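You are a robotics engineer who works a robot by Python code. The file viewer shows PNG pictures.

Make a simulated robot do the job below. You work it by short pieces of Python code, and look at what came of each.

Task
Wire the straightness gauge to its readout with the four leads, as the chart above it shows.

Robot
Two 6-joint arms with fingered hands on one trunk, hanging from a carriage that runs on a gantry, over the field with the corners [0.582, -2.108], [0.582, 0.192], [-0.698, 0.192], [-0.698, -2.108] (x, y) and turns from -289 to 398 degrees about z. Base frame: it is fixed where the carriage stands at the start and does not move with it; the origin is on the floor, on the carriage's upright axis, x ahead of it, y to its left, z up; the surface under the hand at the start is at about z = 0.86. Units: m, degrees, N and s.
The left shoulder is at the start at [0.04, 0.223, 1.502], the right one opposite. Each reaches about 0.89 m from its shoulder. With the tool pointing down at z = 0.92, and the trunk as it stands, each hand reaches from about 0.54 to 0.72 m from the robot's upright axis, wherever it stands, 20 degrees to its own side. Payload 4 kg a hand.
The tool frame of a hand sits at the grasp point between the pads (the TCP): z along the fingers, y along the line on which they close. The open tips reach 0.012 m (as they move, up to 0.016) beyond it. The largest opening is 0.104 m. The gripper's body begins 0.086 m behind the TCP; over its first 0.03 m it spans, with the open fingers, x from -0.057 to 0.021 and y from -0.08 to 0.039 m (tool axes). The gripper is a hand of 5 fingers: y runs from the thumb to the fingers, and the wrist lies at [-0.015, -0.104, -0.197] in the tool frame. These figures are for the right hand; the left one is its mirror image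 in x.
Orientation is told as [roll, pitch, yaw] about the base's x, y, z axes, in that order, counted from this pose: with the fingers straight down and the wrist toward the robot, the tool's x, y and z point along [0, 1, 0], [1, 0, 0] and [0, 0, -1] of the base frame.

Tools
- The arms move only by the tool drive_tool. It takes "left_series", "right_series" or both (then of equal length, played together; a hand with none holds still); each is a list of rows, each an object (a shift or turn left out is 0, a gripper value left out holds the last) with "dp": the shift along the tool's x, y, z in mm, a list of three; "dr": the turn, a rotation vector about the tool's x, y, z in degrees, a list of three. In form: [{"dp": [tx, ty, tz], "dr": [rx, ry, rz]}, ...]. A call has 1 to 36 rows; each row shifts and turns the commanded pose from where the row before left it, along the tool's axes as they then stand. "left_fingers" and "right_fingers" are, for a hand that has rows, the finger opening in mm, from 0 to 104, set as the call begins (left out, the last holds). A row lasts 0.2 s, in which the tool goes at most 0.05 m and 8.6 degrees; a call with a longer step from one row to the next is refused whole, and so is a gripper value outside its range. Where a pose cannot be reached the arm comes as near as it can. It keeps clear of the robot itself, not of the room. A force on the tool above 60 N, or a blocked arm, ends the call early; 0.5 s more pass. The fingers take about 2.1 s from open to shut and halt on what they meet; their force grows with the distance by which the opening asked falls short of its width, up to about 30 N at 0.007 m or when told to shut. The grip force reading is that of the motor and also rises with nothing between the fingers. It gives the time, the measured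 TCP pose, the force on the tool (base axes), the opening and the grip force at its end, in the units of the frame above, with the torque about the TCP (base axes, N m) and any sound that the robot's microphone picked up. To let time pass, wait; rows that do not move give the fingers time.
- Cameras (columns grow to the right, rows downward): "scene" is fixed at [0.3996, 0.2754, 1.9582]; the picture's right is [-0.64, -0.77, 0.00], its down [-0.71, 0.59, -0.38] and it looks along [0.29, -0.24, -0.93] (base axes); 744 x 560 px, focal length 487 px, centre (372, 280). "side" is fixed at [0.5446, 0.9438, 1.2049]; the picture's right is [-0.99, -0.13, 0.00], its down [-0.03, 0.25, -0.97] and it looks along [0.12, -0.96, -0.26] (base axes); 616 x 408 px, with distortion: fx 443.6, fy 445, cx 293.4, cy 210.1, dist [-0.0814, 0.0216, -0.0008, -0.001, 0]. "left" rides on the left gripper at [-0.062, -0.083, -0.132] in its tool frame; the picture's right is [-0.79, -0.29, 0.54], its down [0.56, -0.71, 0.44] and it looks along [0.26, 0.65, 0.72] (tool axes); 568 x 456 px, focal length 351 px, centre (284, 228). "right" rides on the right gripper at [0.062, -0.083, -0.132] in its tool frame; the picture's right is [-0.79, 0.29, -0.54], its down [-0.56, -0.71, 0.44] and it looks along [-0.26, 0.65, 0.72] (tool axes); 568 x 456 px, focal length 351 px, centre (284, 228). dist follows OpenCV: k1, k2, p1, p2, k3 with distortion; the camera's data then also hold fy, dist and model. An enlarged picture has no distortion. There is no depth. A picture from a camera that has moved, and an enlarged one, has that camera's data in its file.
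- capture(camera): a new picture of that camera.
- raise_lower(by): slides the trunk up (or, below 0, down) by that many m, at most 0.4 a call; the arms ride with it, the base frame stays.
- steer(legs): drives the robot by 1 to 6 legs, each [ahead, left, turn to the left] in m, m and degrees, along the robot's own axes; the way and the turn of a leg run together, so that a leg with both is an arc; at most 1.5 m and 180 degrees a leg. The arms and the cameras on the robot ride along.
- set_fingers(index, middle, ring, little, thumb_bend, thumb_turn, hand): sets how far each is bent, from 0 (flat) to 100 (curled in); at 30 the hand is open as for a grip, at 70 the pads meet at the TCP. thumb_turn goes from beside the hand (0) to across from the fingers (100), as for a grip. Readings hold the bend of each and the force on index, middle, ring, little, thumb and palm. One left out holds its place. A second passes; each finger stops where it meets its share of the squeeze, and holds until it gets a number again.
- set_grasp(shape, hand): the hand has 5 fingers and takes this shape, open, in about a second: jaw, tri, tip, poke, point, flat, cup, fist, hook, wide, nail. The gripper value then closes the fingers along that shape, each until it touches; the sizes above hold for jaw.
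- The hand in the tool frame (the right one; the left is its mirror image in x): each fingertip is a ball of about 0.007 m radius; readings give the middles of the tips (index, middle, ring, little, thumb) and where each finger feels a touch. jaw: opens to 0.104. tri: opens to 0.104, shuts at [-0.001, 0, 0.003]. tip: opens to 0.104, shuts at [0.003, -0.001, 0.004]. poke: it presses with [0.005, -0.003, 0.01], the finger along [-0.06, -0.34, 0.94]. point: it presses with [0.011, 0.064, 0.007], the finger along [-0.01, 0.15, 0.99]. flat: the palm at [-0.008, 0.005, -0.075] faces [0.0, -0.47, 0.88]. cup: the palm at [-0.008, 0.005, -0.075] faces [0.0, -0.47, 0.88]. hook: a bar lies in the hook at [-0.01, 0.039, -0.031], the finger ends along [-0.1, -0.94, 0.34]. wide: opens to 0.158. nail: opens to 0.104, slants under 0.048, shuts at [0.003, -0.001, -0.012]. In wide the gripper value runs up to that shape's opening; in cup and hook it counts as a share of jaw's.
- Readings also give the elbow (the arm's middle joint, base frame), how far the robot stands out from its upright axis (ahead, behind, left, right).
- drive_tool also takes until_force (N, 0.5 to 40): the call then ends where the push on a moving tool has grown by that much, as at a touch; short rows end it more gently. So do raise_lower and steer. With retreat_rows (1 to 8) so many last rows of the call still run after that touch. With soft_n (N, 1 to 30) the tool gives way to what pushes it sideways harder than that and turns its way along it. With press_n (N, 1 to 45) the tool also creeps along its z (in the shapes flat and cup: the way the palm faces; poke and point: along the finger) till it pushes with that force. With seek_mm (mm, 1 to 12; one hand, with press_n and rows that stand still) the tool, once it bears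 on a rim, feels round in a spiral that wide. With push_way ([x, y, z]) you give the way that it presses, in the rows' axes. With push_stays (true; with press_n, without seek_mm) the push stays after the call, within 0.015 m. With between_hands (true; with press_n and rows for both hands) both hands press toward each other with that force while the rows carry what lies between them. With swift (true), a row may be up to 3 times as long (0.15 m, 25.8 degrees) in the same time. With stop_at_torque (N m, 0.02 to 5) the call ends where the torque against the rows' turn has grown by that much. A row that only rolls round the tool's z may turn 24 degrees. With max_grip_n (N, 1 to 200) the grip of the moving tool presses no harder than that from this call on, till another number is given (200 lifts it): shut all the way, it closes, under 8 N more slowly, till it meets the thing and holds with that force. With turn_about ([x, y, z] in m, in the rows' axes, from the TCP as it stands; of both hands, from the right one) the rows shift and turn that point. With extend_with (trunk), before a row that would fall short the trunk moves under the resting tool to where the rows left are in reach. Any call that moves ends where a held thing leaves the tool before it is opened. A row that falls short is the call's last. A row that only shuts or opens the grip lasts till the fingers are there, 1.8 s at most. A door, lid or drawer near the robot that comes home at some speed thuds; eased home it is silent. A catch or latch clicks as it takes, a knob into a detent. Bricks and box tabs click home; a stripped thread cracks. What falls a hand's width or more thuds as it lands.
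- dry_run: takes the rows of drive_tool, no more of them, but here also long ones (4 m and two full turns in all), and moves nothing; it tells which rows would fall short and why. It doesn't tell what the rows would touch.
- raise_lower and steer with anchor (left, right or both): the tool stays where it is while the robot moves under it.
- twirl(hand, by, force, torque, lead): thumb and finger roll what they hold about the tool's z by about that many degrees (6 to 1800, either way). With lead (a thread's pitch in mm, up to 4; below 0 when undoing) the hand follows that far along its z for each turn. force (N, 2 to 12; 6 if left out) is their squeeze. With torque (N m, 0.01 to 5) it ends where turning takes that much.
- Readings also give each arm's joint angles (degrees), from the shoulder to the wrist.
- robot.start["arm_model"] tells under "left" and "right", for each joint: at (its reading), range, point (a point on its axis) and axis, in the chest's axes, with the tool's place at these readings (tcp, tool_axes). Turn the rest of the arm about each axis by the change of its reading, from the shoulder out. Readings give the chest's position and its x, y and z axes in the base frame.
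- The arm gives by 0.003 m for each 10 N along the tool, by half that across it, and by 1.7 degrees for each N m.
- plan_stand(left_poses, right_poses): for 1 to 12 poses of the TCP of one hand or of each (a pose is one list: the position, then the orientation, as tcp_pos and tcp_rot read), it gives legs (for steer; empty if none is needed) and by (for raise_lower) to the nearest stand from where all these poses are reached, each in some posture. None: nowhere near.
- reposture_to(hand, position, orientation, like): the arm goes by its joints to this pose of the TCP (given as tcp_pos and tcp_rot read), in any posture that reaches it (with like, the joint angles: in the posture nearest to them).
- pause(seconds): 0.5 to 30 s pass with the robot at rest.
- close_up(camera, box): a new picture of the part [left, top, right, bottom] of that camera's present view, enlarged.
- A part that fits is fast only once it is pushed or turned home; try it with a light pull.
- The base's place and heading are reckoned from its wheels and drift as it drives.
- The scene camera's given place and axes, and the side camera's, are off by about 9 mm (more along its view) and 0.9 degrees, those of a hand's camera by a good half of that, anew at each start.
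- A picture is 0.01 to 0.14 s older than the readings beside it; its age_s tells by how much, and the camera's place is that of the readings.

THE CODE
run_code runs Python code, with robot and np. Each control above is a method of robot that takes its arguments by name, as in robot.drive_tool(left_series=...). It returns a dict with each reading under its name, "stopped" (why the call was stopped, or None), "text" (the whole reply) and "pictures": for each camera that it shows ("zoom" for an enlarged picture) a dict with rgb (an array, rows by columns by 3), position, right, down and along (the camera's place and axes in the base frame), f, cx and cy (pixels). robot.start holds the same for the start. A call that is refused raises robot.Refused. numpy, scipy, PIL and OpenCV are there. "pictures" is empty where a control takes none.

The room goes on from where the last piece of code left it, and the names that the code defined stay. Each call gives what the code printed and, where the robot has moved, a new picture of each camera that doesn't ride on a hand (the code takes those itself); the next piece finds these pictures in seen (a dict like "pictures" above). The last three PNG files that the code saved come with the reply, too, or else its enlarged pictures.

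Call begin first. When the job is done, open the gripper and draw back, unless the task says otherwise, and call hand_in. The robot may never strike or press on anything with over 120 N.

Request:
begin()

```text
The code runs in /workdir/runs/start0.
clock: 0.0
left_tcp_pos: [0.577, 0.2331, 0.9814]
left_tcp_rot: [0.0, 0.1, 0.0]
left_ft_force: [0.4, -0.3, 0.6]
left_wrist_torque: [0.0, -0.01, 0.0]
left_opening: 0.1036
left_grasp_force: 0.1
left_shape: jaw
left_bend: [30.0, 30.0, 30.0, 30.0, 30.0, 98.0]
left_finger forces: [0.1, 0.0, 0.0, 0.0, 0.1, 0.1]
left_fingertips: [[-0.0107, 0.0574, 0.0034], [0.0105, 0.0594, 0.0044], [0.0315, 0.0592, 0.0002], [0.055, 0.0551, -0.0179], [0.0002, -0.0591, 0.0024]]
left_joint angles: [15.6, -4.9, 0.0, 79.5, -5.4, -58.1, 1.1]
left_elbow: [0.1597, 0.1963, 1.18]
right_tcp_pos: [0.6083, -0.2035, 0.9813]
right_tcp_rot: [0.0, 0.0, 0.0]
right_ft_force: [-0.2, 0.0, -0.1]
right_wrist_torque: [-0.02, -0.03, 0.0]
right_opening: 0.1037
right_grasp_force: 0.0
right_shape: jaw
right_bend: [30.0, 30.0, 30.0, 30.0, 30.0, 98.0]
right_finger forces: [0.0, 0.0, 0.0, 0.0, 0.0, 0.0]
right_fingertips: [[0.0119, 0.057, 0.0026], [-0.01, 0.0591, 0.0042], [-0.0305, 0.0588, 0.0], [-0.055, 0.0552, -0.0176], [0.0001, -0.0588, 0.0013]]
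right_joint angles: [21.3, -8.1, 0.0, 70.5, -9.5, -55.0, 3.3]
right_elbow: [0.1902, -0.1773, 1.1947]
trunk travel left (down, up): [-0.675, 0.125]
robot x, y, heading: [-0.0013, -0.0016, 0.1]
stands out: [0.684, 0.094, 0.296, 0.286]
chest position: [0.0004, 0.0, 1.5023]
chest axes: [[1.0, 0.0, 0.0], [0.0, 1.0, 0.0], [0.0, 0.0, 1.0]]
at 0 s; pictures: scene, side
```

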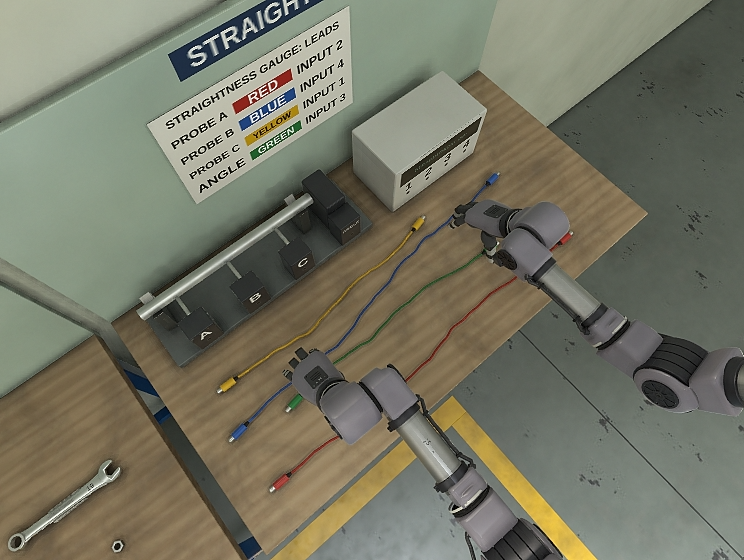

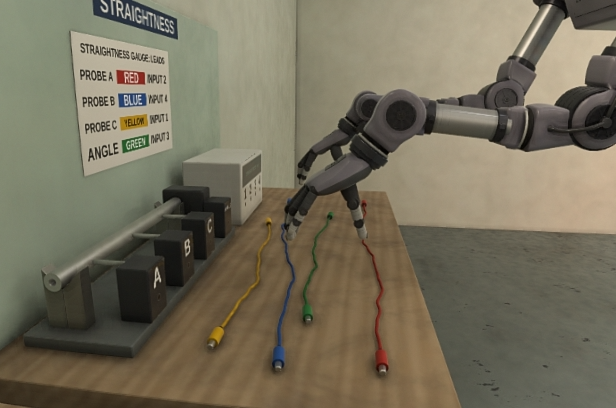

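```python
import json, os
from PIL import Image
print(robot.start.keys())
print({k:(v if k not in ('pictures','text') else None) for k,v in robot.start.items()})
def save(p, name):
    Image.fromarray(np.asarray(p['rgb']).astype(np.uint8)).save(name)
r=robot.close_up(camera='scene', box=[140,150,400,380]); save(r['pictures']['zoom'],'a.png')
print({k:v for k,v in r['pictures']['zoom'].items() if k!='rgb'}, r['pictures']['zoom']['rgb'].shape)
r=robot.close_up(camera='scene', box=[340,60,540,250]); save(r['pictures']['zoom'],'b.png')
r=robot.close_up(camera='side', box=[80,140,420,390]); save(r['pictures']['zoom'],'c.png')
print(os.getcwd())
```

```text
dict_keys(['stopped', 'text', 'clock', 'left_tcp_pos', 'left_tcp_rot', 'left_ft_force', 'left_wrist_torque', 'left_opening', 'left_grasp_force', 'left_shape', 'left_bend', 'left_finger forces', 'left_fingertips', 'left_joint angles', 'left_elbow', 'right_tcp_pos', 'right_tcp_rot', 'right_ft_force', 'right_wrist_torque', 'right_opening', 'right_grasp_force', 'right_shape', 'right_bend', 'right_finger forces', 'right_fingertips', 'right_joint angles', 'right_elbow', 'trunk travel left (down, up)', 'robot x, y, heading', 'stands out', 'chest position', 'chest axes', 'pictures', 'arm_model'])
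{'stopped': None, 'text': None, 'clock': 0.0, 'left_tcp_pos': [0.577, 0.2331, 0.9814], 'left_tcp_rot': [0.0, 0.1, 0.0], 'left_ft_force': [0.4, -0.3, 0.6], 'left_wrist_torque': [0.0, -0.01, 0.0], 'left_opening': 0.1036, 'left_grasp_force': 0.1, 'left_shape': 'jaw', 'left_bend': [30.0, 30.0, 30.0, 30.0, 30.0, 98.0], 'left_finger forces': [0.1, 0.0, 0.0, 0.0, 0.1, 0.1], 'left_fingertips': [[-0.0107, 0.0574, 0.0034], [0.0105, 0.0594, 0.0044], [0.0315, 0.0592, 0.0002], [0.055, 0.0551, -0.0179], [0.0002, -0.0591, 0.0024]], 'left_joint angles': [15.6, -4.9, 0.0, 79.5, -5.4, -58.1, 1.1], 'left_elbow': [0.1597, 0.1963, 1.18], 'right_tcp_pos': [0.6083, -0.2035, 0.9813], 'right_tcp_rot': [0.0, 0.0, 0.0], 'right_ft_force': [-0.2, 0.0, -0.1], 'right_wrist_torque': [-0.02, -0.03, 0.0], 'right_opening': 0.1037, 'right_grasp_force': 0.0, 'right_shape': 'jaw', 'right_bend': [30.0, 30.0, 30.0, 30.0, 30.0, 98.0], 'right_finger forces': [0.0, 0.0, 0.0, 0.0, 0.0, 0.0], 'right_fingertips': [[0.0119, 0.057, 0.0026], [-0.01, 0.0591, 0.0042], [-0.0305, 0.0588, 0.0], [-0.055, 0.0552, -0.0176], [0.0001, -0.0588, 0.0013]], 'right_joint angles': [21.3, -8.1, 0.0, 70.5, -9.5, -55.0, 3.3], 'right_elbow': [0.1902, -0.1773, 1.1947], 'trunk travel left (down, up)': [-0.675, 0.125], 'robot x, y, heading': [-0.0013, -0.0016, 0.1], 'stands out': [0.684, 0.094, 0.296, 0.286], 'chest position': [0.0004, 0.0, 1.5023], 'chest axes': [[1.0, 0.0, 0.0], [0.0, 1.0, 0.0], [0.0, 0.0, 1.0]], 'pictures': None, 'arm_model': {'left': {'at': [15.63, -4.88, 0.0, 79.46, -5.37, -58.14, 1.06], 'range': [[-66.0, 170.0], [-23.0, 147.0], [0.0, 0.0], [2.0, 144.0], [-164.0, 164.0], [-115.0, 115.0], [-172.0, 172.0]], 'point': [[0.04, 0.1524, 0.0], [0.04, 0.223, 0.0], [0.0677, 0.2142, -0.099], [0.1615, 0.1937, -0.322], [0.2626, 0.1896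, -0.3432], [0.4727, 0.2489, -0.3237], [0.5058, 0.2489, -0.3677]], 'axis': [[0.0, -1.0, 0.0], [0.963, 0.0, 0.2695], [0.0, 0.0, 0.0], [-0.0229, -0.9964, 0.082], [-0.9959, 0.0156, -0.0895], [-0.0146, -0.9998, -0.0112], [-0.6018, -0.0001, 0.7986]], 'slides': [False, False, False, False, False, False, False], 'tcp': [0.5772, 0.2339, -0.521], 'tool_axes': [[-0.0001, 1.0, 0.0001], [1.0, 0.0001, 0.0], [0.0, 0.0001, -1.0]]}, 'right': {'at': [21.29, -8.1, 0.0, 70.5, -9.52, -55.0, 3.28], 'range': [[-66.0, 170.0], [-23.0, 147.0], [0.0, 0.0], [2.0, 144.0], [-164.0, 164.0], [-115.0, 115.0], [-172.0, 172.0]], 'point': [[0.04, -0.1523, 0.0], [0.04, -0.223, 0.0], [0.0771, -0.2084, -0.0952], [0.1919, -0.1745, -0.3064], [0.2914, -0.1658, -0.3331], [0.5039, -0.2184, -0.3237], [0.537, -0.2184, -0.3676]], 'axis': [[0.0, -1.0, 0.0], [-0.9318, 0.0, -0.363], [0.0, 0.0, 0.0], [0.0511, -0.99, -0.1313], [0.9983, 0.047, 0.0342], [0.0459, -0.9984, 0.0344], [0.6019, 0.0002, -0.7986]], 'slides': [False, False, False, False, False, False, False], 'tcp': [0.6084, -0.2034, -0.521], 'tool_axes': [[-0.0001, 1.0, 0.0001], [1.0, 0.0001, 0.0001], [0.0001, 0.0001, -1.0]]}}}
{'position': array([0.3996, 0.2754, 1.9582]), 'right': array([-0.6418, -0.7669,  0.    ]), 'down': array([-0.7109,  0.5949, -0.3752]), 'along': array([ 0.2877, -0.2408, -0.927 ]), 'f': 1186.7, 'cx': 620.3, 'cy': 316.5, 'age_s': 0.111} (560, 744, 3)
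/workdir/runs/start0
at 0 s; pictures: a.png, b.png, c.png
```

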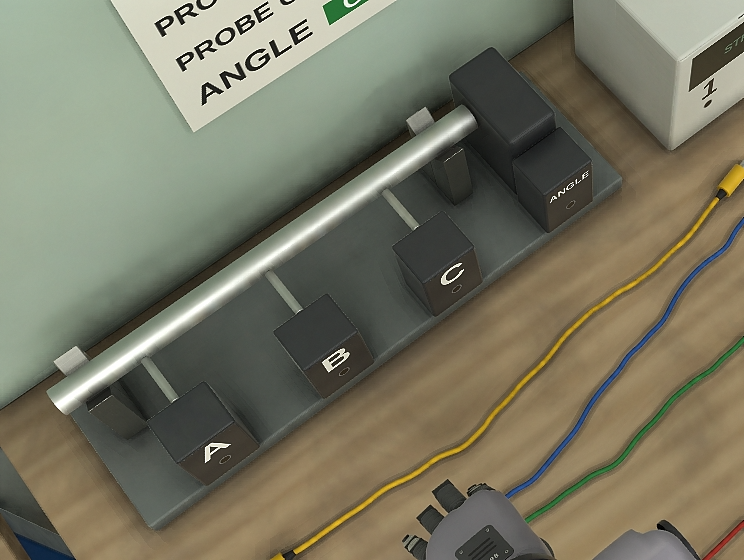

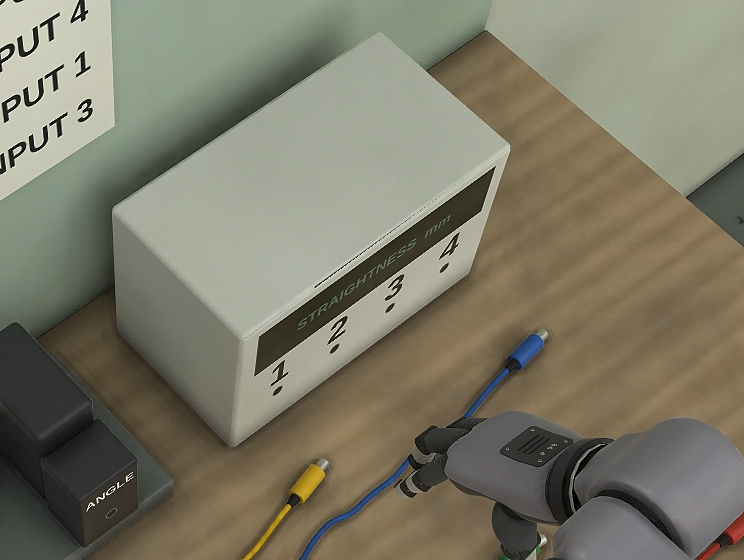

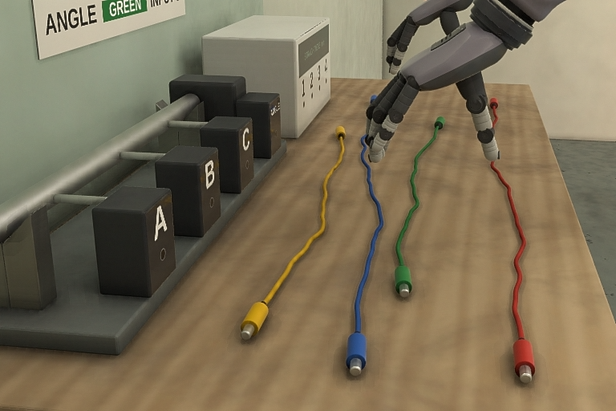

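```python
r=robot.capture(camera='left'); pl=r['pictures']['left']; save(pl,'a.png')
r=robot.capture(camera='right'); pr=r['pictures']['right']; save(pr,'b.png')
r=robot.close_up(camera='scene', box=[130,0,380,210]); save(r['pictures']['zoom'],'c.png')
for p in (pl,pr): print({k:v for k,v in p.items() if k!='rgb'})
for k,p in robot.start['pictures'].items(): print(k,{k:v for k,v in p.items() if k!='rgb'})
```

```text
{'position': array([0.4943, 0.172 , 1.1129]), 'right': array([-0.2866, -0.7897, -0.5425]), 'down': array([-0.7057,  0.557 , -0.438 ]), 'along': array([ 0.648 ,  0.2574, -0.7169]), 'f': 351.0, 'cx': 284.0, 'cy': 228.0, 'age_s': 0.02}
{'position': array([ 0.5264, -0.1417,  1.1142]), 'right': array([ 0.2872, -0.7894,  0.5426]), 'down': array([-0.7072, -0.5568, -0.4356]), 'along': array([ 0.646 , -0.2586, -0.7182]), 'f': 351.0, 'cx': 284.0, 'cy': 228.0, 'age_s': 0.022}
scene {'position': array([0.3996, 0.2754, 1.9582]), 'right': array([-0.6418, -0.7669,  0.    ]), 'down': array([-0.7109,  0.5949, -0.3752]), 'along': array([ 0.2877, -0.2408, -0.927 ]), 'f': 487.4, 'cx': 372.0, 'cy': 280.0, 'age_s': 0.111}
right {'position': array([ 0.5264, -0.1417,  1.1142]), 'right': array([ 0.2872, -0.7894,  0.5426]), 'down': array([-0.7072, -0.5568, -0.4356]), 'along': array([ 0.646 , -0.2586, -0.7182]), 'f': 351.0, 'cx': 284.0, 'cy': 228.0, 'age_s': 0.022}
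left {'position': array([0.4943, 0.172 , 1.1129]), 'right': array([-0.2866, -0.7897, -0.5425]), 'down': array([-0.7057,  0.557 , -0.438 ]), 'along': array([ 0.648 ,  0.2574, -0.7169]), 'f': 351.0, 'cx': 284.0, 'cy': 228.0, 'age_s': 0.02}
side {'position': array([0.5446, 0.9438, 1.2049]), 'right': array([-0.9919, -0.1268,  0.    ]), 'down': array([-0.0323,  0.2531, -0.9669]), 'along': array([ 0.1226, -0.9591, -0.2551]), 'f': 443.6, 'cx': 293.4, 'cy': 210.1, 'fy': 445.0, 'dist': array([-0.0814,  0.0216, -0.0008, -0.001 ,  0.    ]), 'model': 'radial', 'age_s': 0.124}
at 0 s; pictures: a.png, b.png, c.png
```

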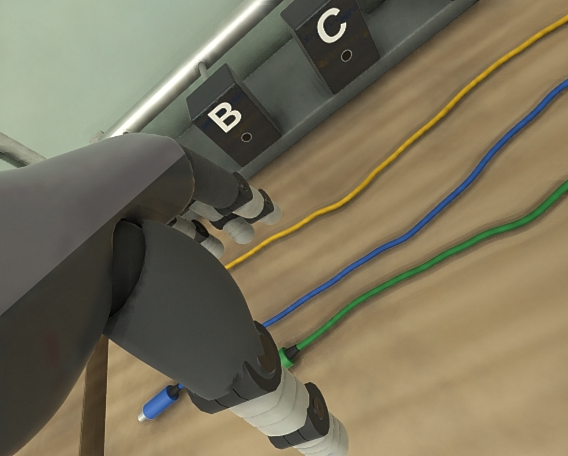

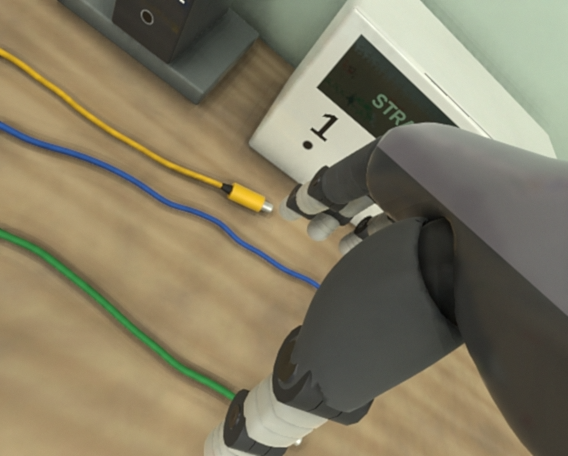

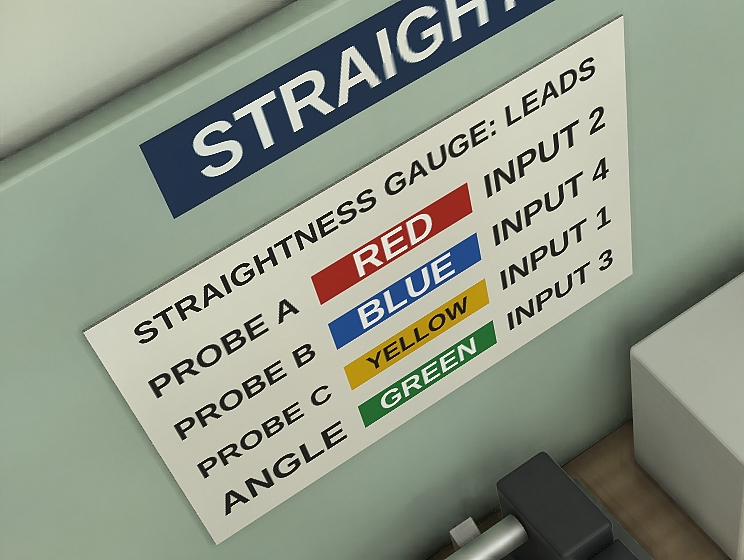

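```python
from scipy.spatial.transform import Rotation as Rot
import cv2, time
np.set_printoptions(precision=4, suppress=True, linewidth=160)
R0=np.array([[0,1,0],[1,0,0],[0,0,-1.]]).T
def rpy2R(rpy): return Rot.from_euler('xyz',rpy,degrees=True).as_matrix()@R0
def R2rpy(R): return Rot.from_matrix(R@R0.T).as_euler('xyz',degrees=True)
def camR(p): return np.array([p['right'],p['down'],p['along']]).T
def ray(p,uv):
    u,v=uv
    if 'dist' in p and p['dist'] is not None:
        K=np.array([[p['f'],0,p['cx']],[0,p['fy'],p['cy']],[0,0,1]])
        x,y=cv2.undistortPoints(np.array([[[u,v]]],float),K,np.array(p['dist']))[0,0]
    else: x,y=(u-p['cx'])/p['f'],(v-p['cy'])/p['f']
    d=camR(p)@np.array([x,y,1]); return np.array(p['position']),d/np.linalg.norm(d)
def onplane(p,uv,val,ax=2):
    o,d=ray(p,uv); return o+d*(val-o[ax])/d[ax]
def proj(p,X):
    q=camR(p).T@(np.array(X)-p['position']); return np.array([p['cx']+p['f']*q[0]/q[2],p['cy']+p['f']*q[1]/q[2]])
def tri(rays):
    A=np.zeros((3,3));b=np.zeros(3)
    for o,d in rays:
        M=np.eye(3)-np.outer(d,d);A+=M;b+=M@o
    X=np.linalg.solve(A,b)
    return X,[float(np.linalg.norm(np.cross(X-o,d))) for o,d in rays]
S0=robot.start['pictures']['scene']; D0=robot.start['pictures']['side']
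for n,uv in dict(yL=(228,385),bL=(238,432),gL=(294,404),rL=(280,483),yR=(419,223),bR=(493,179),rR=(566,237),tab1=(647,213),tab2=(480,71),tab3=(262,548),ro1=(392,211),ro2=(474,153),g1=(181,366),g2=(373,227)).items():
    print(n,onplane(S0,uv,0.865))
print('B',tri([ray(pl,(246,137)),ray(S0,(260,301))]))
print('C',tri([ray(pl,(346,55)),ray(S0,(306,268))]))
print('ANG',tri([ray(pr,(147,16)),ray(S0,(353,234))]))
print('1',tri([ray(pr,(308,145)),ray(S0,(408,193))]))
print('yR',tri([ray(pr,(247,198)),ray(S0,(419,223)),ray(D0,(268,220))]))
print('bL',tri([ray(pl,(160,402)),ray(S0,(238,432)),ray(D0,(279,356))]))
print(robot.start['text'])
```

```text
yL [0.7512 0.399  0.865 ]
bL [0.6535 0.4383 0.865 ]
gL [0.6236 0.311  0.865 ]
rL [0.5134 0.4285 0.865 ]
yR [ 0.782  -0.2003  0.865 ]
bR [ 0.7545 -0.4383  0.865 ]
rR [ 0.5157 -0.4566  0.865 ]
tab1 [ 0.4287 -0.6678  0.865 ]
tab2 [ 1.0422 -0.6747  0.865 ]
tab3 [0.4398 0.5256 0.865 ]
ro1 [ 0.8525 -0.1706  0.865 ]
ro2 [ 0.846 -0.458  0.865]
g1 [0.855  0.4567 0.865 ]
g2 [ 0.8482 -0.1034  0.865 ]
B (array([0.8525, 0.2425, 0.8912]), [0.011927440337560206, 0.011927440337560087])
C (array([0.8592, 0.1047, 0.883 ]), [0.006831737858920554, 0.0068317378589205675])
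ANG (array([ 0.8366, -0.0285,  0.9097]), [0.012493507084633338, 0.012493507084633398])
1 (array([ 0.8529, -0.2182,  0.8912]), [0.006568542309346292, 0.006568542309346372])
yR (array([ 0.7645, -0.1909,  0.871 ]), [0.012644838174747009, 0.015232500665283715, 0.005834982708701799])
bL (array([0.6352, 0.438 , 0.8711]), [0.009891510083195224, 0.016424548971581323, 0.006803749761388974])
clock: 0.0
left_tcp_pos: [0.577, 0.2331, 0.9814]
left_tcp_rot: [0.0, 0.1, 0.0]
left_ft_force: [0.4, -0.3, 0.6]
left_wrist_torque: [0.0, -0.01, 0.0]
left_opening: 0.1036
left_grasp_force: 0.1
left_shape: jaw
left_bend: [30.0, 30.0, 30.0, 30.0, 30.0, 98.0]
left_finger forces: [0.1, 0.0, 0.0, 0.0, 0.1, 0.1]
left_fingertips: [[-0.0107, 0.0574, 0.0034], [0.0105, 0.0594, 0.0044], [0.0315, 0.0592, 0.0002], [0.055, 0.0551, -0.0179], [0.0002, -0.0591, 0.0024]]
left_joint angles: [15.6, -4.9, 0.0, 79.5, -5.4, -58.1, 1.1]
left_elbow: [0.1597, 0.1963, 1.18]
right_tcp_pos: [0.6083, -0.2035, 0.9813]
right_tcp_rot: [0.0, 0.0, 0.0]
right_ft_force: [-0.2, 0.0, -0.1]
right_wrist_torque: [-0.02, -0.03, 0.0]
right_opening: 0.1037
right_grasp_force: 0.0
right_shape: jaw
right_bend: [30.0, 30.0, 30.0, 30.0, 30.0, 98.0]
right_finger forces: [0.0, 0.0, 0.0, 0.0, 0.0, 0.0]
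right_fingertips: [[0.0119, 0.057, 0.0026], [-0.01, 0.0591, 0.0042], [-0.0305, 0.0588, 0.0], [-0.055, 0.0552, -0.0176], [0.0001, -0.0588, 0.0013]]
right_joint angles: [21.3, -8.1, 0.0, 70.5, -9.5, -55.0, 3.3]
right_elbow: [0.1902, -0.1773, 1.1947]
trunk travel left (down, up): [-0.675, 0.125]
robot x, y, heading: [-0.0013, -0.0016, 0.1]
stands out: [0.684, 0.094, 0.296, 0.286]
chest position: [0.0004, 0.0, 1.5023]
chest axes: [[1.0, 0.0, 0.0], [0.0, 1.0, 0.0], [0.0, 0.0, 1.0]]
at 0 s; pictures: none, as the robot has not moved
```

```python
import datetime
from scipy.optimize import least_squares
AM=robot.start['arm_model']
def fk(hand,q,allpts=False):
    m=AM[hand]; R=np.eye(3); t=np.zeros(3); pts=[]
    for i in range(7):
        ax=np.array(m['axis'][i]); pt=np.array(m['point'][i])
        pts.append(R@pt+t)
        if np.linalg.norm(ax)<0.5: continue
        Ri=Rot.from_rotvec(ax/np.linalg.norm(ax)*np.radians(q[i]-m['at'][i])).as_matrix()
        ti=pt-Ri@pt
        t=R@ti+t; R=R@Ri
    P=R@np.array(m['tcp'])+t; RR=R@np.array(m['tool_axes']).T
    return (P,RR,pts) if allpts else (P,RR)
IDX=[0,1,3,4,5,6]
def ik(hand,P,R,chest=(0,0,1.5023),head=0,q0=None):
    Rc=Rot.from_euler('z',head,degrees=True).as_matrix()
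    Pc=Rc.T@(np.array(P)-np.array(chest)); Rr=Rc.T@R
    m=AM[hand]; q0=np.array(m['at'] if q0 is None else q0,float)
    lo=np.array([m['range'][i][0] for i in IDX]); hi=np.array([m['range'][i][1] for i in IDX])
    def f(x):
        q=np.zeros(7); q[IDX]=x; p,r=fk(hand,q)
        return np.r_[(p-Pc)*1000, Rot.from_matrix(r.T@Rr).as_rotvec()*200]
    s=least_squares(f,np.clip(q0[IDX],lo+.01,hi-.01),bounds=(lo,hi),max_nfev=60)
    q=np.zeros(7); q[IDX]=s.x
    return q,float(np.linalg.norm(s.fun))
def graspR(hand,adir,theta,side,roll=0):
    # adir: plug direction (base); side=+1: plug toward index side, -1: toward little finger; theta: fingers lean toward the plug's tip
    a=np.array(adir,float); a/=np.linalg.norm(a)
    dn=np.array([0,0,-1.]); dn=dn-a*(a@dn); dn/=np.linalg.norm(dn)
    dn=Rot.from_rotvec(a*np.radians(roll)).apply(dn)
    th=np.radians(theta); s=side*(1 if hand=='right' else -1)
    z=np.cos(th)*dn+np.sin(th)*a
    x=s*(np.cos(th)*a-np.sin(th)*dn)
    return np.array([x,np.cross(z,x),z]).T
t=time.time()
for side,th in [(-1,30),(-1,45),(1,0),(1,20),(1,35)]:
    print('side',side,'theta',th)
    for cx in (0.1,0.25):
      for dy in (-0.4,-0.2,0,0.2):
        q,e=ik('right',[0.82,dy,0.9],graspR('right',[1,0,0],th,side),chest=(cx,0,1.45))
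        print('  ins',cx,dy,q.round(0),round(e,1))
print(time.time()-t)
```

```text
side -1 theta 30
  ins 0.1 -0.4 [  51.   17.    0.   20.   58.  -55. -136.] 67.2
  ins 0.1 -0.2 [  52.    2.    0.   19.   50.  -49. -127.] 32.2
  ins 0.1 0 [  52.  -15.    0.   16.   37.  -36. -115.] 40.9
  ins 0.1 0.2 [  52.  -23.    0.   12.   54.  -28. -128.] 110.7
  ins 0.25 -0.4 [  28.   25.    0.   51.   69.  -72. -127.] 0.0
  ins 0.25 -0.2 [  18.    4.    0.   75.   45.  -70. -108.] 0.0
  ins 0.25 0 [  19.  -20.    0.   68.   20.  -61. -104.] 0.0
  ins 0.25 0.2 [  52.  -23.    0.    2.   69.  -31. -144.] 65.3
side -1 theta 45
  ins 0.1 -0.4 [  48.   19.    0.   21.   71.  -51. -152.] 54.1
  ins 0.1 -0.2 [  49.    4.    0.   20.   64.  -44. -146.] 16.0
  ins 0.1 0 [  49.  -14.    0.   17.   50.  -29. -135.] 24.3
  ins 0.1 0.2 [  51.  -23.    0.   11.   72.  -21. -156.] 96.8
  ins 0.25 -0.4 [  19.   28.    0.   59.   82.  -61. -139.] 0.0
  ins 0.25 -0.2 [  10.    5.    0.   81.   52.  -57. -121.] 0.0
  ins 0.25 0 [  12.  -21.    0.   74.   26.  -49. -119.] 0.0
  ins 0.25 0.2 [  49.  -23.    0.    2.   88.  -25. -172.] 52.6
side 1 theta 0
  ins 0.1 -0.4 [ 55.   3.   0.   3. -44. -50. 112.] 75.7
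  ins 0.1 -0.2 [ 55. -12.   0.   2. -48. -58. 123.] 77.9
  ins 0.1 0 [ 55. -23.   0.   2. -48. -57. 130.] 119.8
  ins 0.1 0.2 [ 56. -23.   0.   4. -19. -44. 112.] 240.0
  ins 0.25 -0.4 [ 35.   2.   0.  37. -37. -75. 100.] 0.0
  ins 0.25 -0.2 [ 37. -16.   0.  29. -50. -81. 115.] 0.0
  ins 0.25 0 [ 52. -23.   0.   2. -37. -69. 125.] 82.8
  ins 0.25 0.2 [ 54. -23.   0.   5.  -5. -59. 108.] 223.4
side 1 theta 20
  ins 0.1 -0.4 [ 52.   4.   0.   2. -54. -39. 131.] 43.2
  ins 0.1 -0.2 [ 51. -12.   0.   2. -61. -50. 142.] 46.2
  ins 0.1 0 [ 50. -23.   0.   2. -65. -49. 149.] 92.5
  ins 0.1 0.2 [ 43. -23.   0.   2. -95. -23. 172.] 207.7
  ins 0.25 -0.4 [ 20.   3.   0.  57. -39. -63. 110.] 0.0
  ins 0.25 -0.2 [ 21. -17.   0.  50. -61. -69. 123.] 0.0
  ins 0.25 0 [ 43. -23.   0.   2. -69. -54. 153.] 85.8
  ins 0.25 0.2 [ 36. -23.   0.   2. -99. -21. 172.] 200.8
side 1 theta 35
  ins 0.1 -0.4 [ 48.   5.   0.   2. -70. -32. 155.] 27.4
  ins 0.1 -0.2 [ 48. -11.   0.   2. -76. -45. 162.] 31.4
  ins 0.1 0 [ 46. -23.   0.   2. -81. -47. 167.] 78.9
  ins 0.1 0.2 [ 44. -23.   0.   2. -95. -23. 172.] 193.8
  ins 0.25 -0.4 [ 13.   4.   0.  61. -46. -50. 125.] 0.0
  ins 0.25 -0.2 [ 14. -17.   0.  55. -71. -57. 138.] 0.0
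  ins 0.25 0 [ 31. -23.   0.  12. -95. -52. 172.] 74.4
  ins 0.25 0.2 [  34.  -23.    0.    7. -101.  -21.  172.] 192.4
0.8889238834381104
at 0 s; pictures: none, as the robot has not moved
```

```python
st=dict(robot.start)
def upd(r):
    global st
    for k,v in r.items():
        if k!='pictures': st[k]=v
    if r.get('stopped'): print('STOPPED:',r['stopped'])
    return r
def pose(h): return np.array(st[h+'_tcp_pos']), rpy2R(st[h+'_tcp_rot'])
def rows_between(P0,Ra,P1,Rb,step=0.035,ang=7.5,n=None):
    rv=Rot.from_matrix(Ra.T@Rb).as_rotvec()
    if n is None: n=max(1,int(np.ceil(max(np.linalg.norm(P1-P0)/step,np.degrees(np.linalg.norm(rv))/ang))))
    rows=[];R=Ra.copy()
    for i in range(n):
        rows.append({'dp':[float(x) for x in R.T@(P1-P0)/n*1000],'dr':[float(x) for x in np.degrees(rv)/n]})
        R=R@Rot.from_rotvec(rv/n).as_matrix()
    return rows
def path_rows(h,wps,step=0.035,ang=7.5):
    P,R=pose(h); rows=[]
    for P1,R1 in wps:
        P1=P if P1 is None else np.array(P1,float); R1=R if R1 is None else R1
        rows+=rows_between(P,R,P1,R1,step,ang); P,R=P1,R1
    return rows
def drive(h,rows,fingers=None,**kw):
    for i in range(0,len(rows),36):
        a={h+'_series':rows[i:i+36]}
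        if fingers is not None: a[h+'_fingers']=fingers
        r=upd(robot.drive_tool(**a,**kw))
        if r.get('stopped'): break
    return r
def move(h,P=None,R=None,step=0.035,ang=7.5,fingers=None,**kw):
    r=drive(h,path_rows(h,[(P,R)],step,ang),fingers,**kw)
    p,rr=pose(h)
    if P is not None and np.linalg.norm(p-P)>0.004: print('pos miss',p-P)
    if R is not None and np.degrees(Rot.from_matrix(rr.T@R).magnitude())>1.5: print('rot miss',np.degrees(Rot.from_matrix(rr.T@R).magnitude()))
    return r
def show(h):
    print(h,'pos',st[h+'_tcp_pos'],'rot',st[h+'_tcp_rot'],'F',st[h+'_ft_force'],'open',st[h+'_opening'],'ff',st[h+'_finger forces'],'q',st[h+'_joint angles'])
shots={}
def cap(cam,key=None,box=None):
    r=robot.capture(camera=cam) if box is None else robot.close_up(camera=cam,box=[int(b) for b in box])
    p=dict(r['pictures'][cam if box is None else 'zoom'])
    for k,v in r.items():
        if k not in('pictures',): st[k]=v
    p['cam']=cam
    if cam in('left','right'): p['P'],p['R']=pose(cam)
    if key: shots[key]=p
    return p
r=upd(robot.raise_lower(by=0.12)); print(r['text'])
r=robot.capture(camera='left'); print(r.keys())
p=cap('left','L1'); save(p,'a.png'); p=cap('right','R1'); save(p,'b.png')
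```

```text
clock: 2.0
left_tcp_pos: [0.5751, 0.2341, 1.1008]
left_tcp_rot: [0.0, 0.1, 0.0]
left_ft_force: [-1.1, -0.1, 0.0]
left_wrist_torque: [-0.03, 0.02, -0.02]
left_opening: 0.1036
left_grasp_force: 0.0
left_shape: jaw
left_bend: [30.0, 30.0, 30.0, 30.0, 30.0, 98.0]
left_finger forces: [0.0, 0.0, 0.0, 0.0, 0.1, 0.1]
left_fingertips: [[-0.0107, 0.0574, 0.0034], [0.0105, 0.0594, 0.0044], [0.0315, 0.0592, 0.0002], [0.055, 0.0551, -0.0179], [0.0002, -0.0591, 0.0024]]
left_joint angles: [15.6, -4.9, 0.0, 79.4, -5.4, -58.0, 1.1]
left_elbow: [0.1595, 0.1937, 1.302]
right_tcp_pos: [0.6084, -0.2037, 1.1013]
right_tcp_rot: [0.0, 0.0, 0.0]
right_ft_force: [0.2, 0.5, 0.5]
right_wrist_torque: [-0.01, 0.02, 0.02]
right_opening: 0.1037
right_grasp_force: 0.1
right_shape: jaw
right_bend: [30.0, 30.0, 30.0, 30.0, 30.0, 98.0]
right_finger forces: [0.1, 0.0, 0.0, 0.0, 0.0, 0.0]
right_fingertips: [[0.0119, 0.057, 0.0026], [-0.01, 0.0591, 0.0042], [-0.0305, 0.0588, 0.0], [-0.055, 0.0552, -0.0176], [0.0001, -0.0588, 0.0013]]
right_joint angles: [21.3, -8.1, 0.0, 70.4, -9.5, -54.9, 3.3]
right_elbow: [0.1923, -0.1764, 1.3167]
trunk travel left (down, up): [-0.795, 0.005]
robot x, y, heading: [-0.0013, -0.0016, 0.1]
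stands out: [0.684, 0.094, 0.296, 0.286]
chest position: [-0.0017, -0.0003, 1.6221]
chest axes: [[1.0, 0.0, -0.0001], [0.0, 1.0, 0.0], [0.0001, 0.0, 1.0]]
dict_keys(['stopped', 'text', 'taken', 'pictures'])
at 2 s; pictures: scene, side, a.png, b.png
```

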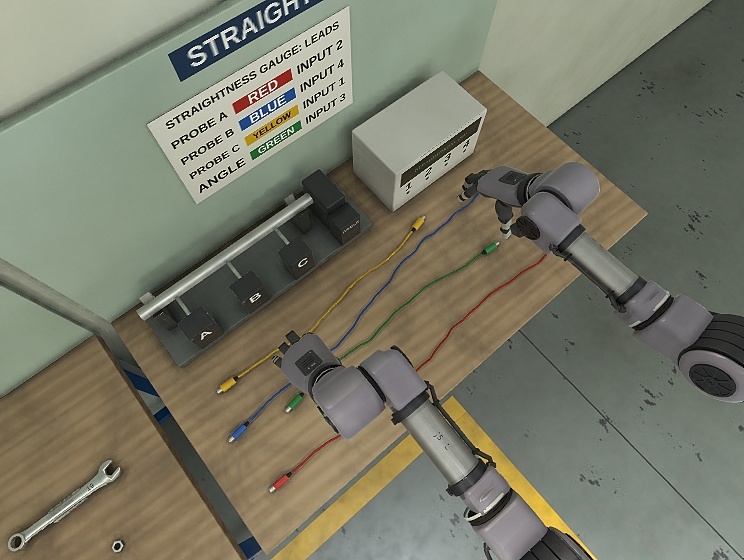

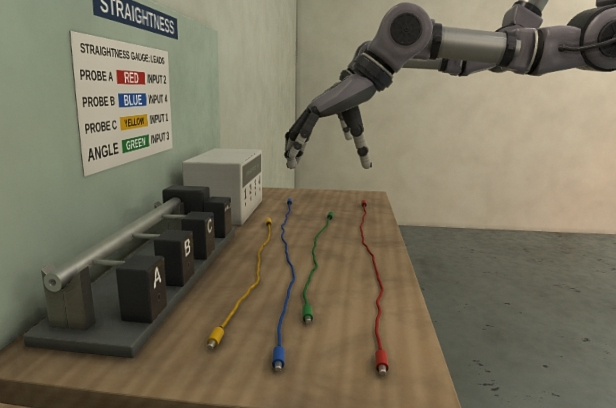

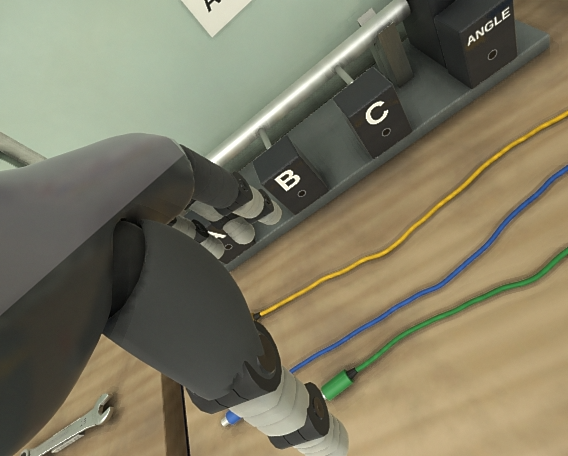

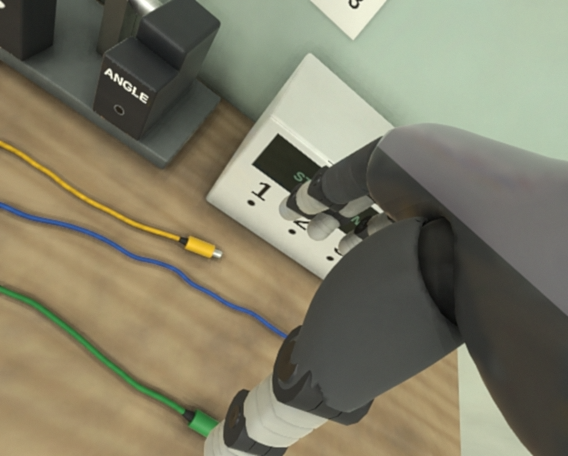

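```python
ims=[];ims2=[]
for sh in ('tri','tip','nail'):
    r=upd(robot.set_grasp(shape=sh,hand='left'))
    for op in (30,12):
        r=drive('left',[{'dp':[0,0,0]}]*2,fingers=op)
        print(sh,op,st['left_opening'],st['left_bend'],st['left_fingertips'])
    ims.append(cap('side',box=[260,60,420,190])['rgb'])
    ims2.append(cap('left')['rgb'])
Image.fromarray(np.vstack(ims)).save('a.png')
Image.fromarray(np.hstack(ims2)).save('b.png')
```

```text
tri 30 0.0304 [59.0, 59.0, 95.0, 96.0, 58.0, 100.0] [[-0.0075, 0.0222, 0.0037], [0.0095, 0.022, 0.0035], [0.0259, -0.0068, -0.0549], [0.0412, -0.0103, -0.0616], [-0.0001, -0.023, 0.0033]]
tri 12 0.0108 [66.0, 66.0, 95.0, 96.0, 66.0, 100.0] [[-0.0071, 0.012, 0.0044], [0.01, 0.0121, 0.0033], [0.0259, -0.0068, -0.0549], [0.0412, -0.0103, -0.0616], [-0.0001, -0.0119, 0.0024]]
tip 30 0.0305 [59.0, 93.0, 95.0, 96.0, 58.0, 100.0] [[-0.0068, 0.0214, 0.0036], [0.0103, -0.0037, -0.0464], [0.0259, -0.0068, -0.0549], [0.0428, -0.0093, -0.0617], [0.0001, -0.0242, 0.0033]]
tip 12 0.0115 [66.0, 93.0, 95.0, 96.0, 65.0, 100.0] [[-0.0072, 0.0131, 0.004], [0.0103, -0.0037, -0.0464], [0.0259, -0.0068, -0.0549], [0.0422, -0.0103, -0.0621], [-0.0001, -0.0137, 0.0038]]
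nail 30 0.0298 [70.0, 93.0, 95.0, 96.0, 50.0, 100.0] [[-0.0083, 0.0215, -0.0111], [0.0103, -0.0037, -0.0464], [0.0259, -0.0068, -0.0549], [0.0422, -0.0102, -0.0624], [-0.0001, -0.022, -0.0133]]
nail 12 0.0123 [73.0, 93.0, 95.0, 96.0, 50.0, 100.0] [[-0.0065, 0.0129, -0.0118], [0.0103, -0.0037, -0.0464], [0.0259, -0.0068, -0.0549], [0.0422, -0.0102, -0.0624], [-0.0007, -0.0144, -0.013]]
at 16 s; pictures: scene, side, a.png, b.png
```

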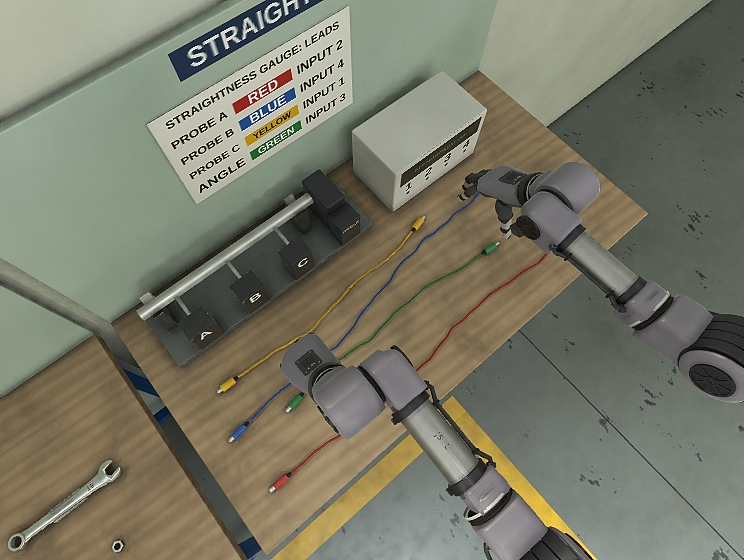

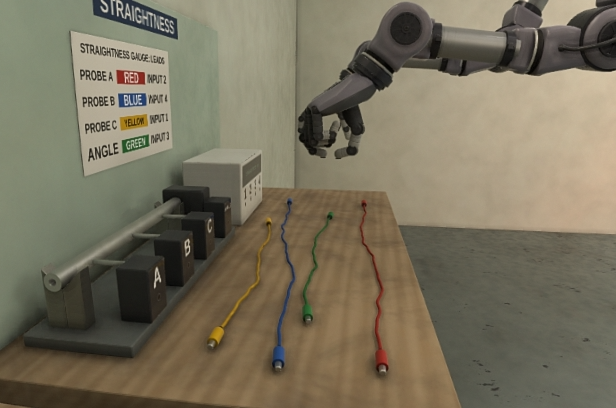

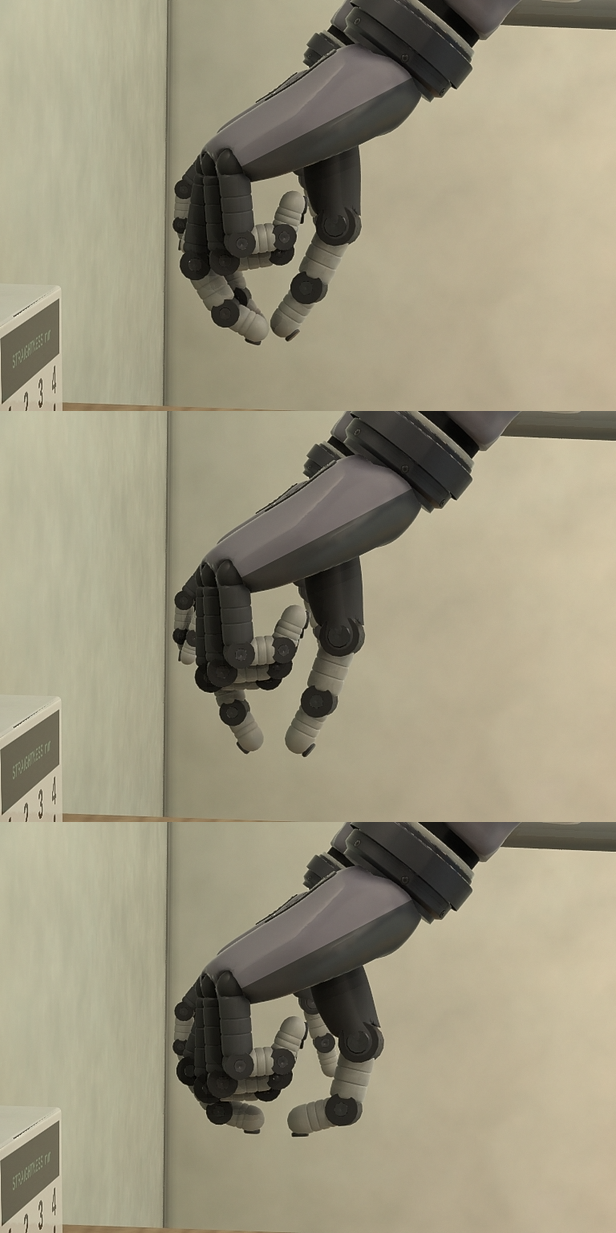

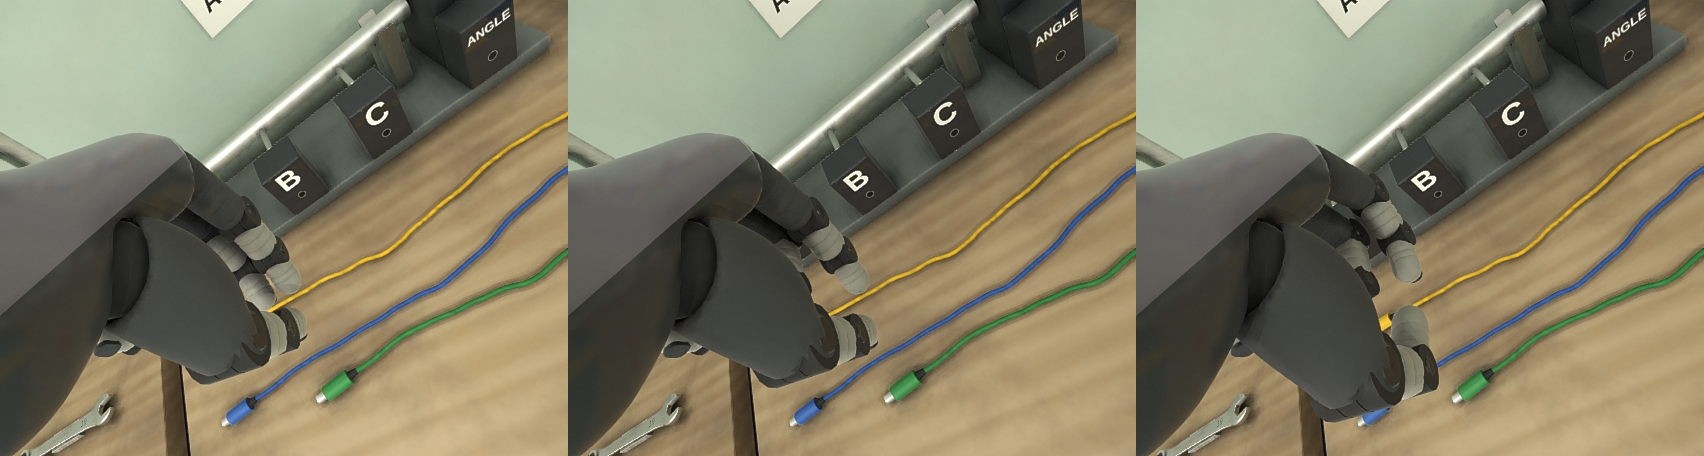

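```python
upd(robot.set_grasp(shape='tri',hand='left')); upd(robot.set_grasp(shape='tri',hand='right'))
drive('left',[{'dp':[0,0,0]}]*2,fingers=20); drive('right',[{'dp':[0,0,0]}]*2,fingers=20)
def zoom(cam,uv,w=95,key=None):
    W,H={'left':(568,456),'right':(568,456),'scene':(744,560),'side':(616,408)}[cam]
    h=w*H/W
    l=int(np.clip(round(uv[0]-w/2),0,W-w)); t=int(np.clip(round(uv[1]-h/2),0,H-round(h)))
    return cap(cam,key,box=[l,t,l+w,t+round(h)])
def mosaic(ps,name,cols=2):
    ims=[np.asarray(p['rgb'] if isinstance(p,dict) else p) for p in ps]
    H=max(i.shape[0] for i in ims);W=max(i.shape[1] for i in ims); rows=(len(ims)+cols-1)//cols
    M=np.zeros((rows*H,cols*W,3),np.uint8)
    for k,i in enumerate(ims): M[k//cols*H:k//cols*H+i.shape[0],k%cols*W:k%cols*W+i.shape[1]]=i
    Image.fromarray(M).save(name)
ps=[zoom('left',(386,132)),zoom('left',(338,386)),zoom('right',(250,202)),zoom('right',(202,248))]
mosaic(ps,'a.png')
for p in ps: print({k:v for k,v in p.items() if k in('f','cx','cy','position')})
ps=[zoom('side',(215,338),100),zoom('side',(158,295),100)]
mosaic(ps,'b.png')
```

```text
{'position': array([0.4945, 0.1727, 1.2334]), 'f': 2098.6, 'cx': -322.9, 'cy': 802.0}
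{'position': array([0.4945, 0.1727, 1.2334]), 'f': 2098.6, 'cx': -35.9, 'cy': -716.7}
{'position': array([ 0.5252, -0.1423,  1.2334]), 'f': 2098.6, 'cx': 490.3, 'cy': 383.5}
{'position': array([ 0.5252, -0.1423,  1.2334]), 'f': 2098.6, 'cx': 777.3, 'cy': 108.4}
at 22 s; pictures: scene, side, a.png, b.png
```

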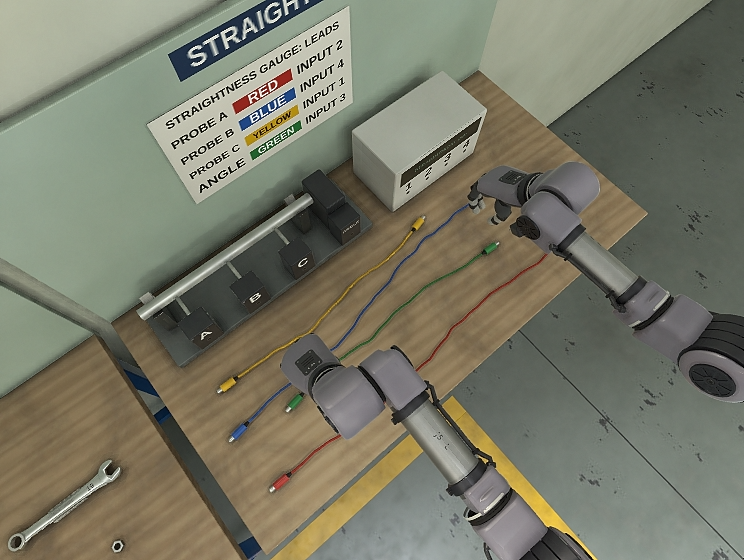

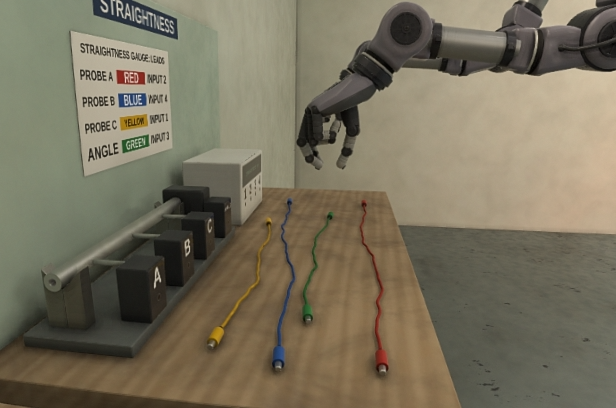

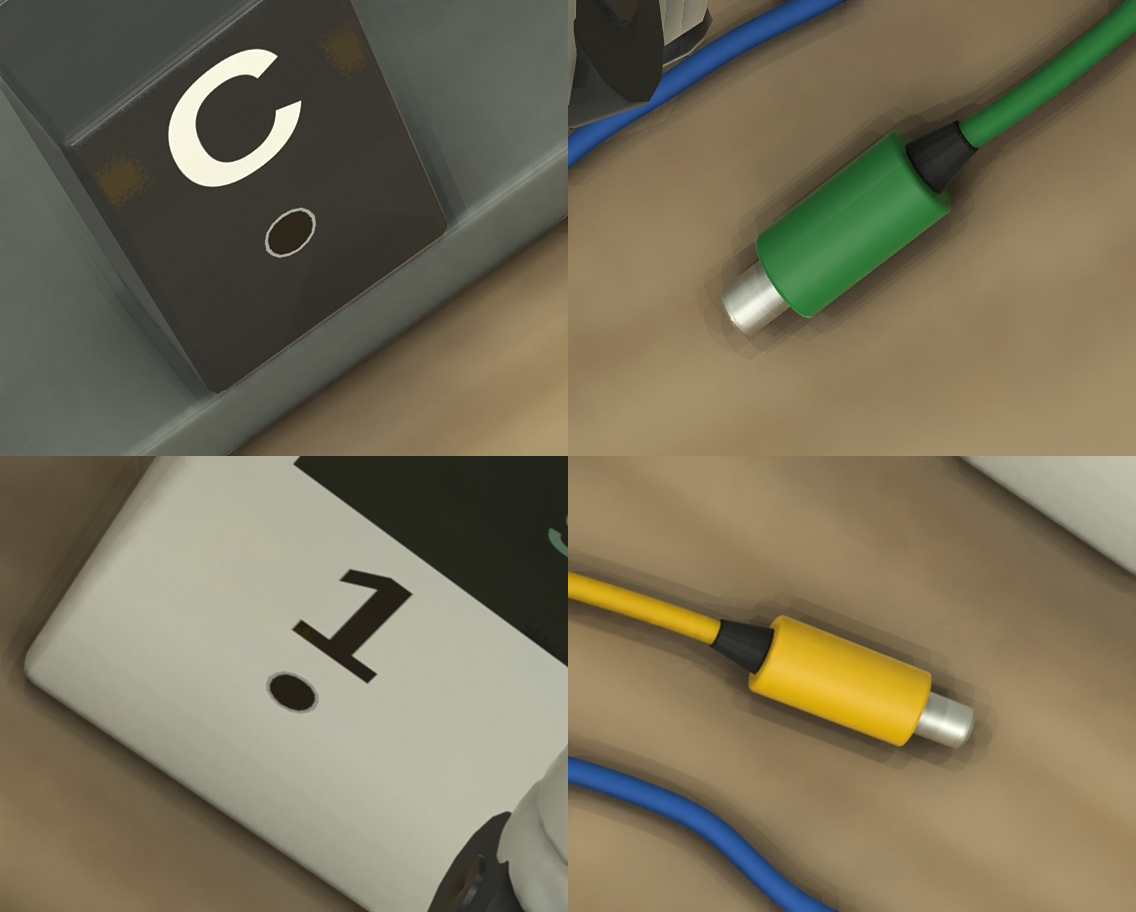

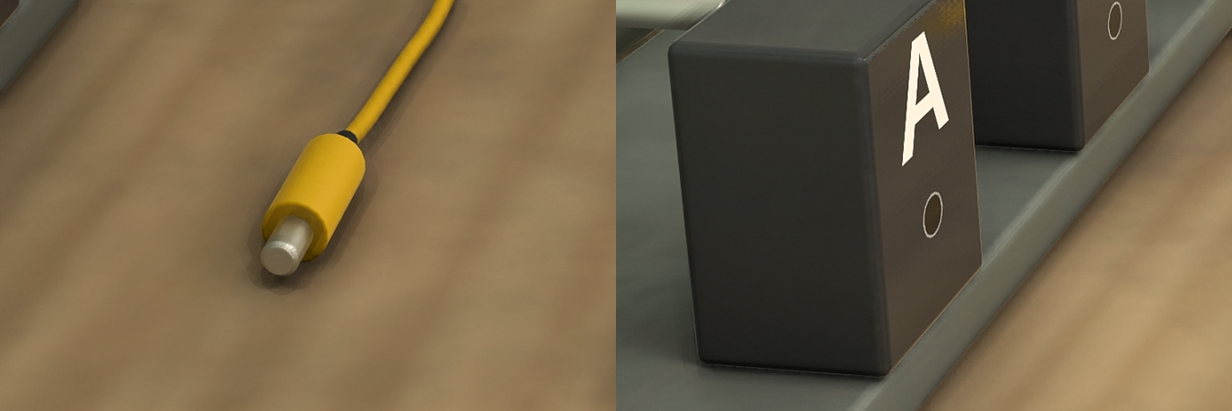

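```python
SK={'A':[0.855,0.365,0.9],'B':[0.855,0.235,0.9],'C':[0.855,0.105,0.9],'G':[0.855,-0.03,0.9],'1':[0.855,-0.218,0.9],'2':[0.855,-0.278,0.9],'3':[0.855,-0.338,0.9],'4':[0.855,-0.398,0.9]}
SK={k:np.array(v) for k,v in SK.items()}
def rectify(p,C,e1,e2,half=0.03,res=0.0002):
    n=int(round(half/res)); g=np.arange(-n,n+1)*res
    U,V=np.meshgrid(g,g)
    X=np.array(C)[None,None]+U[...,None]*np.array(e1)+V[...,None]*np.array(e2)
    q=(X-p['position'])@camR(p)
    mx=(p['cx']+p['f']*q[...,0]/q[...,2]-0.5).astype(np.float32); my=(p['cy']+p['f']*q[...,1]/q[...,2]-0.5).astype(np.float32)
    return cv2.remap(np.asarray(p['rgb']),mx,my,cv2.INTER_LINEAR),X
a,_=rectify(zoom('left',(386,132)),SK['C'],[0,-1,0],[0,0,-1])
b,_=rectify(zoom('right',(250,202)),SK['1'],[0,-1,0],[0,0,-1])
c,_=rectify(zoom('right',(118,109)),SK['G'],[0,-1,0],[0,0,-1])
d,_=rectify(zoom('left',(492,55)),SK['G'],[0,-1,0],[0,0,-1])
mosaic([cv2.resize(i,None,fx=2,fy=2) for i in (a,b,c,d)],'a.png')
```

```text
at 22 s; pictures: a.png
```

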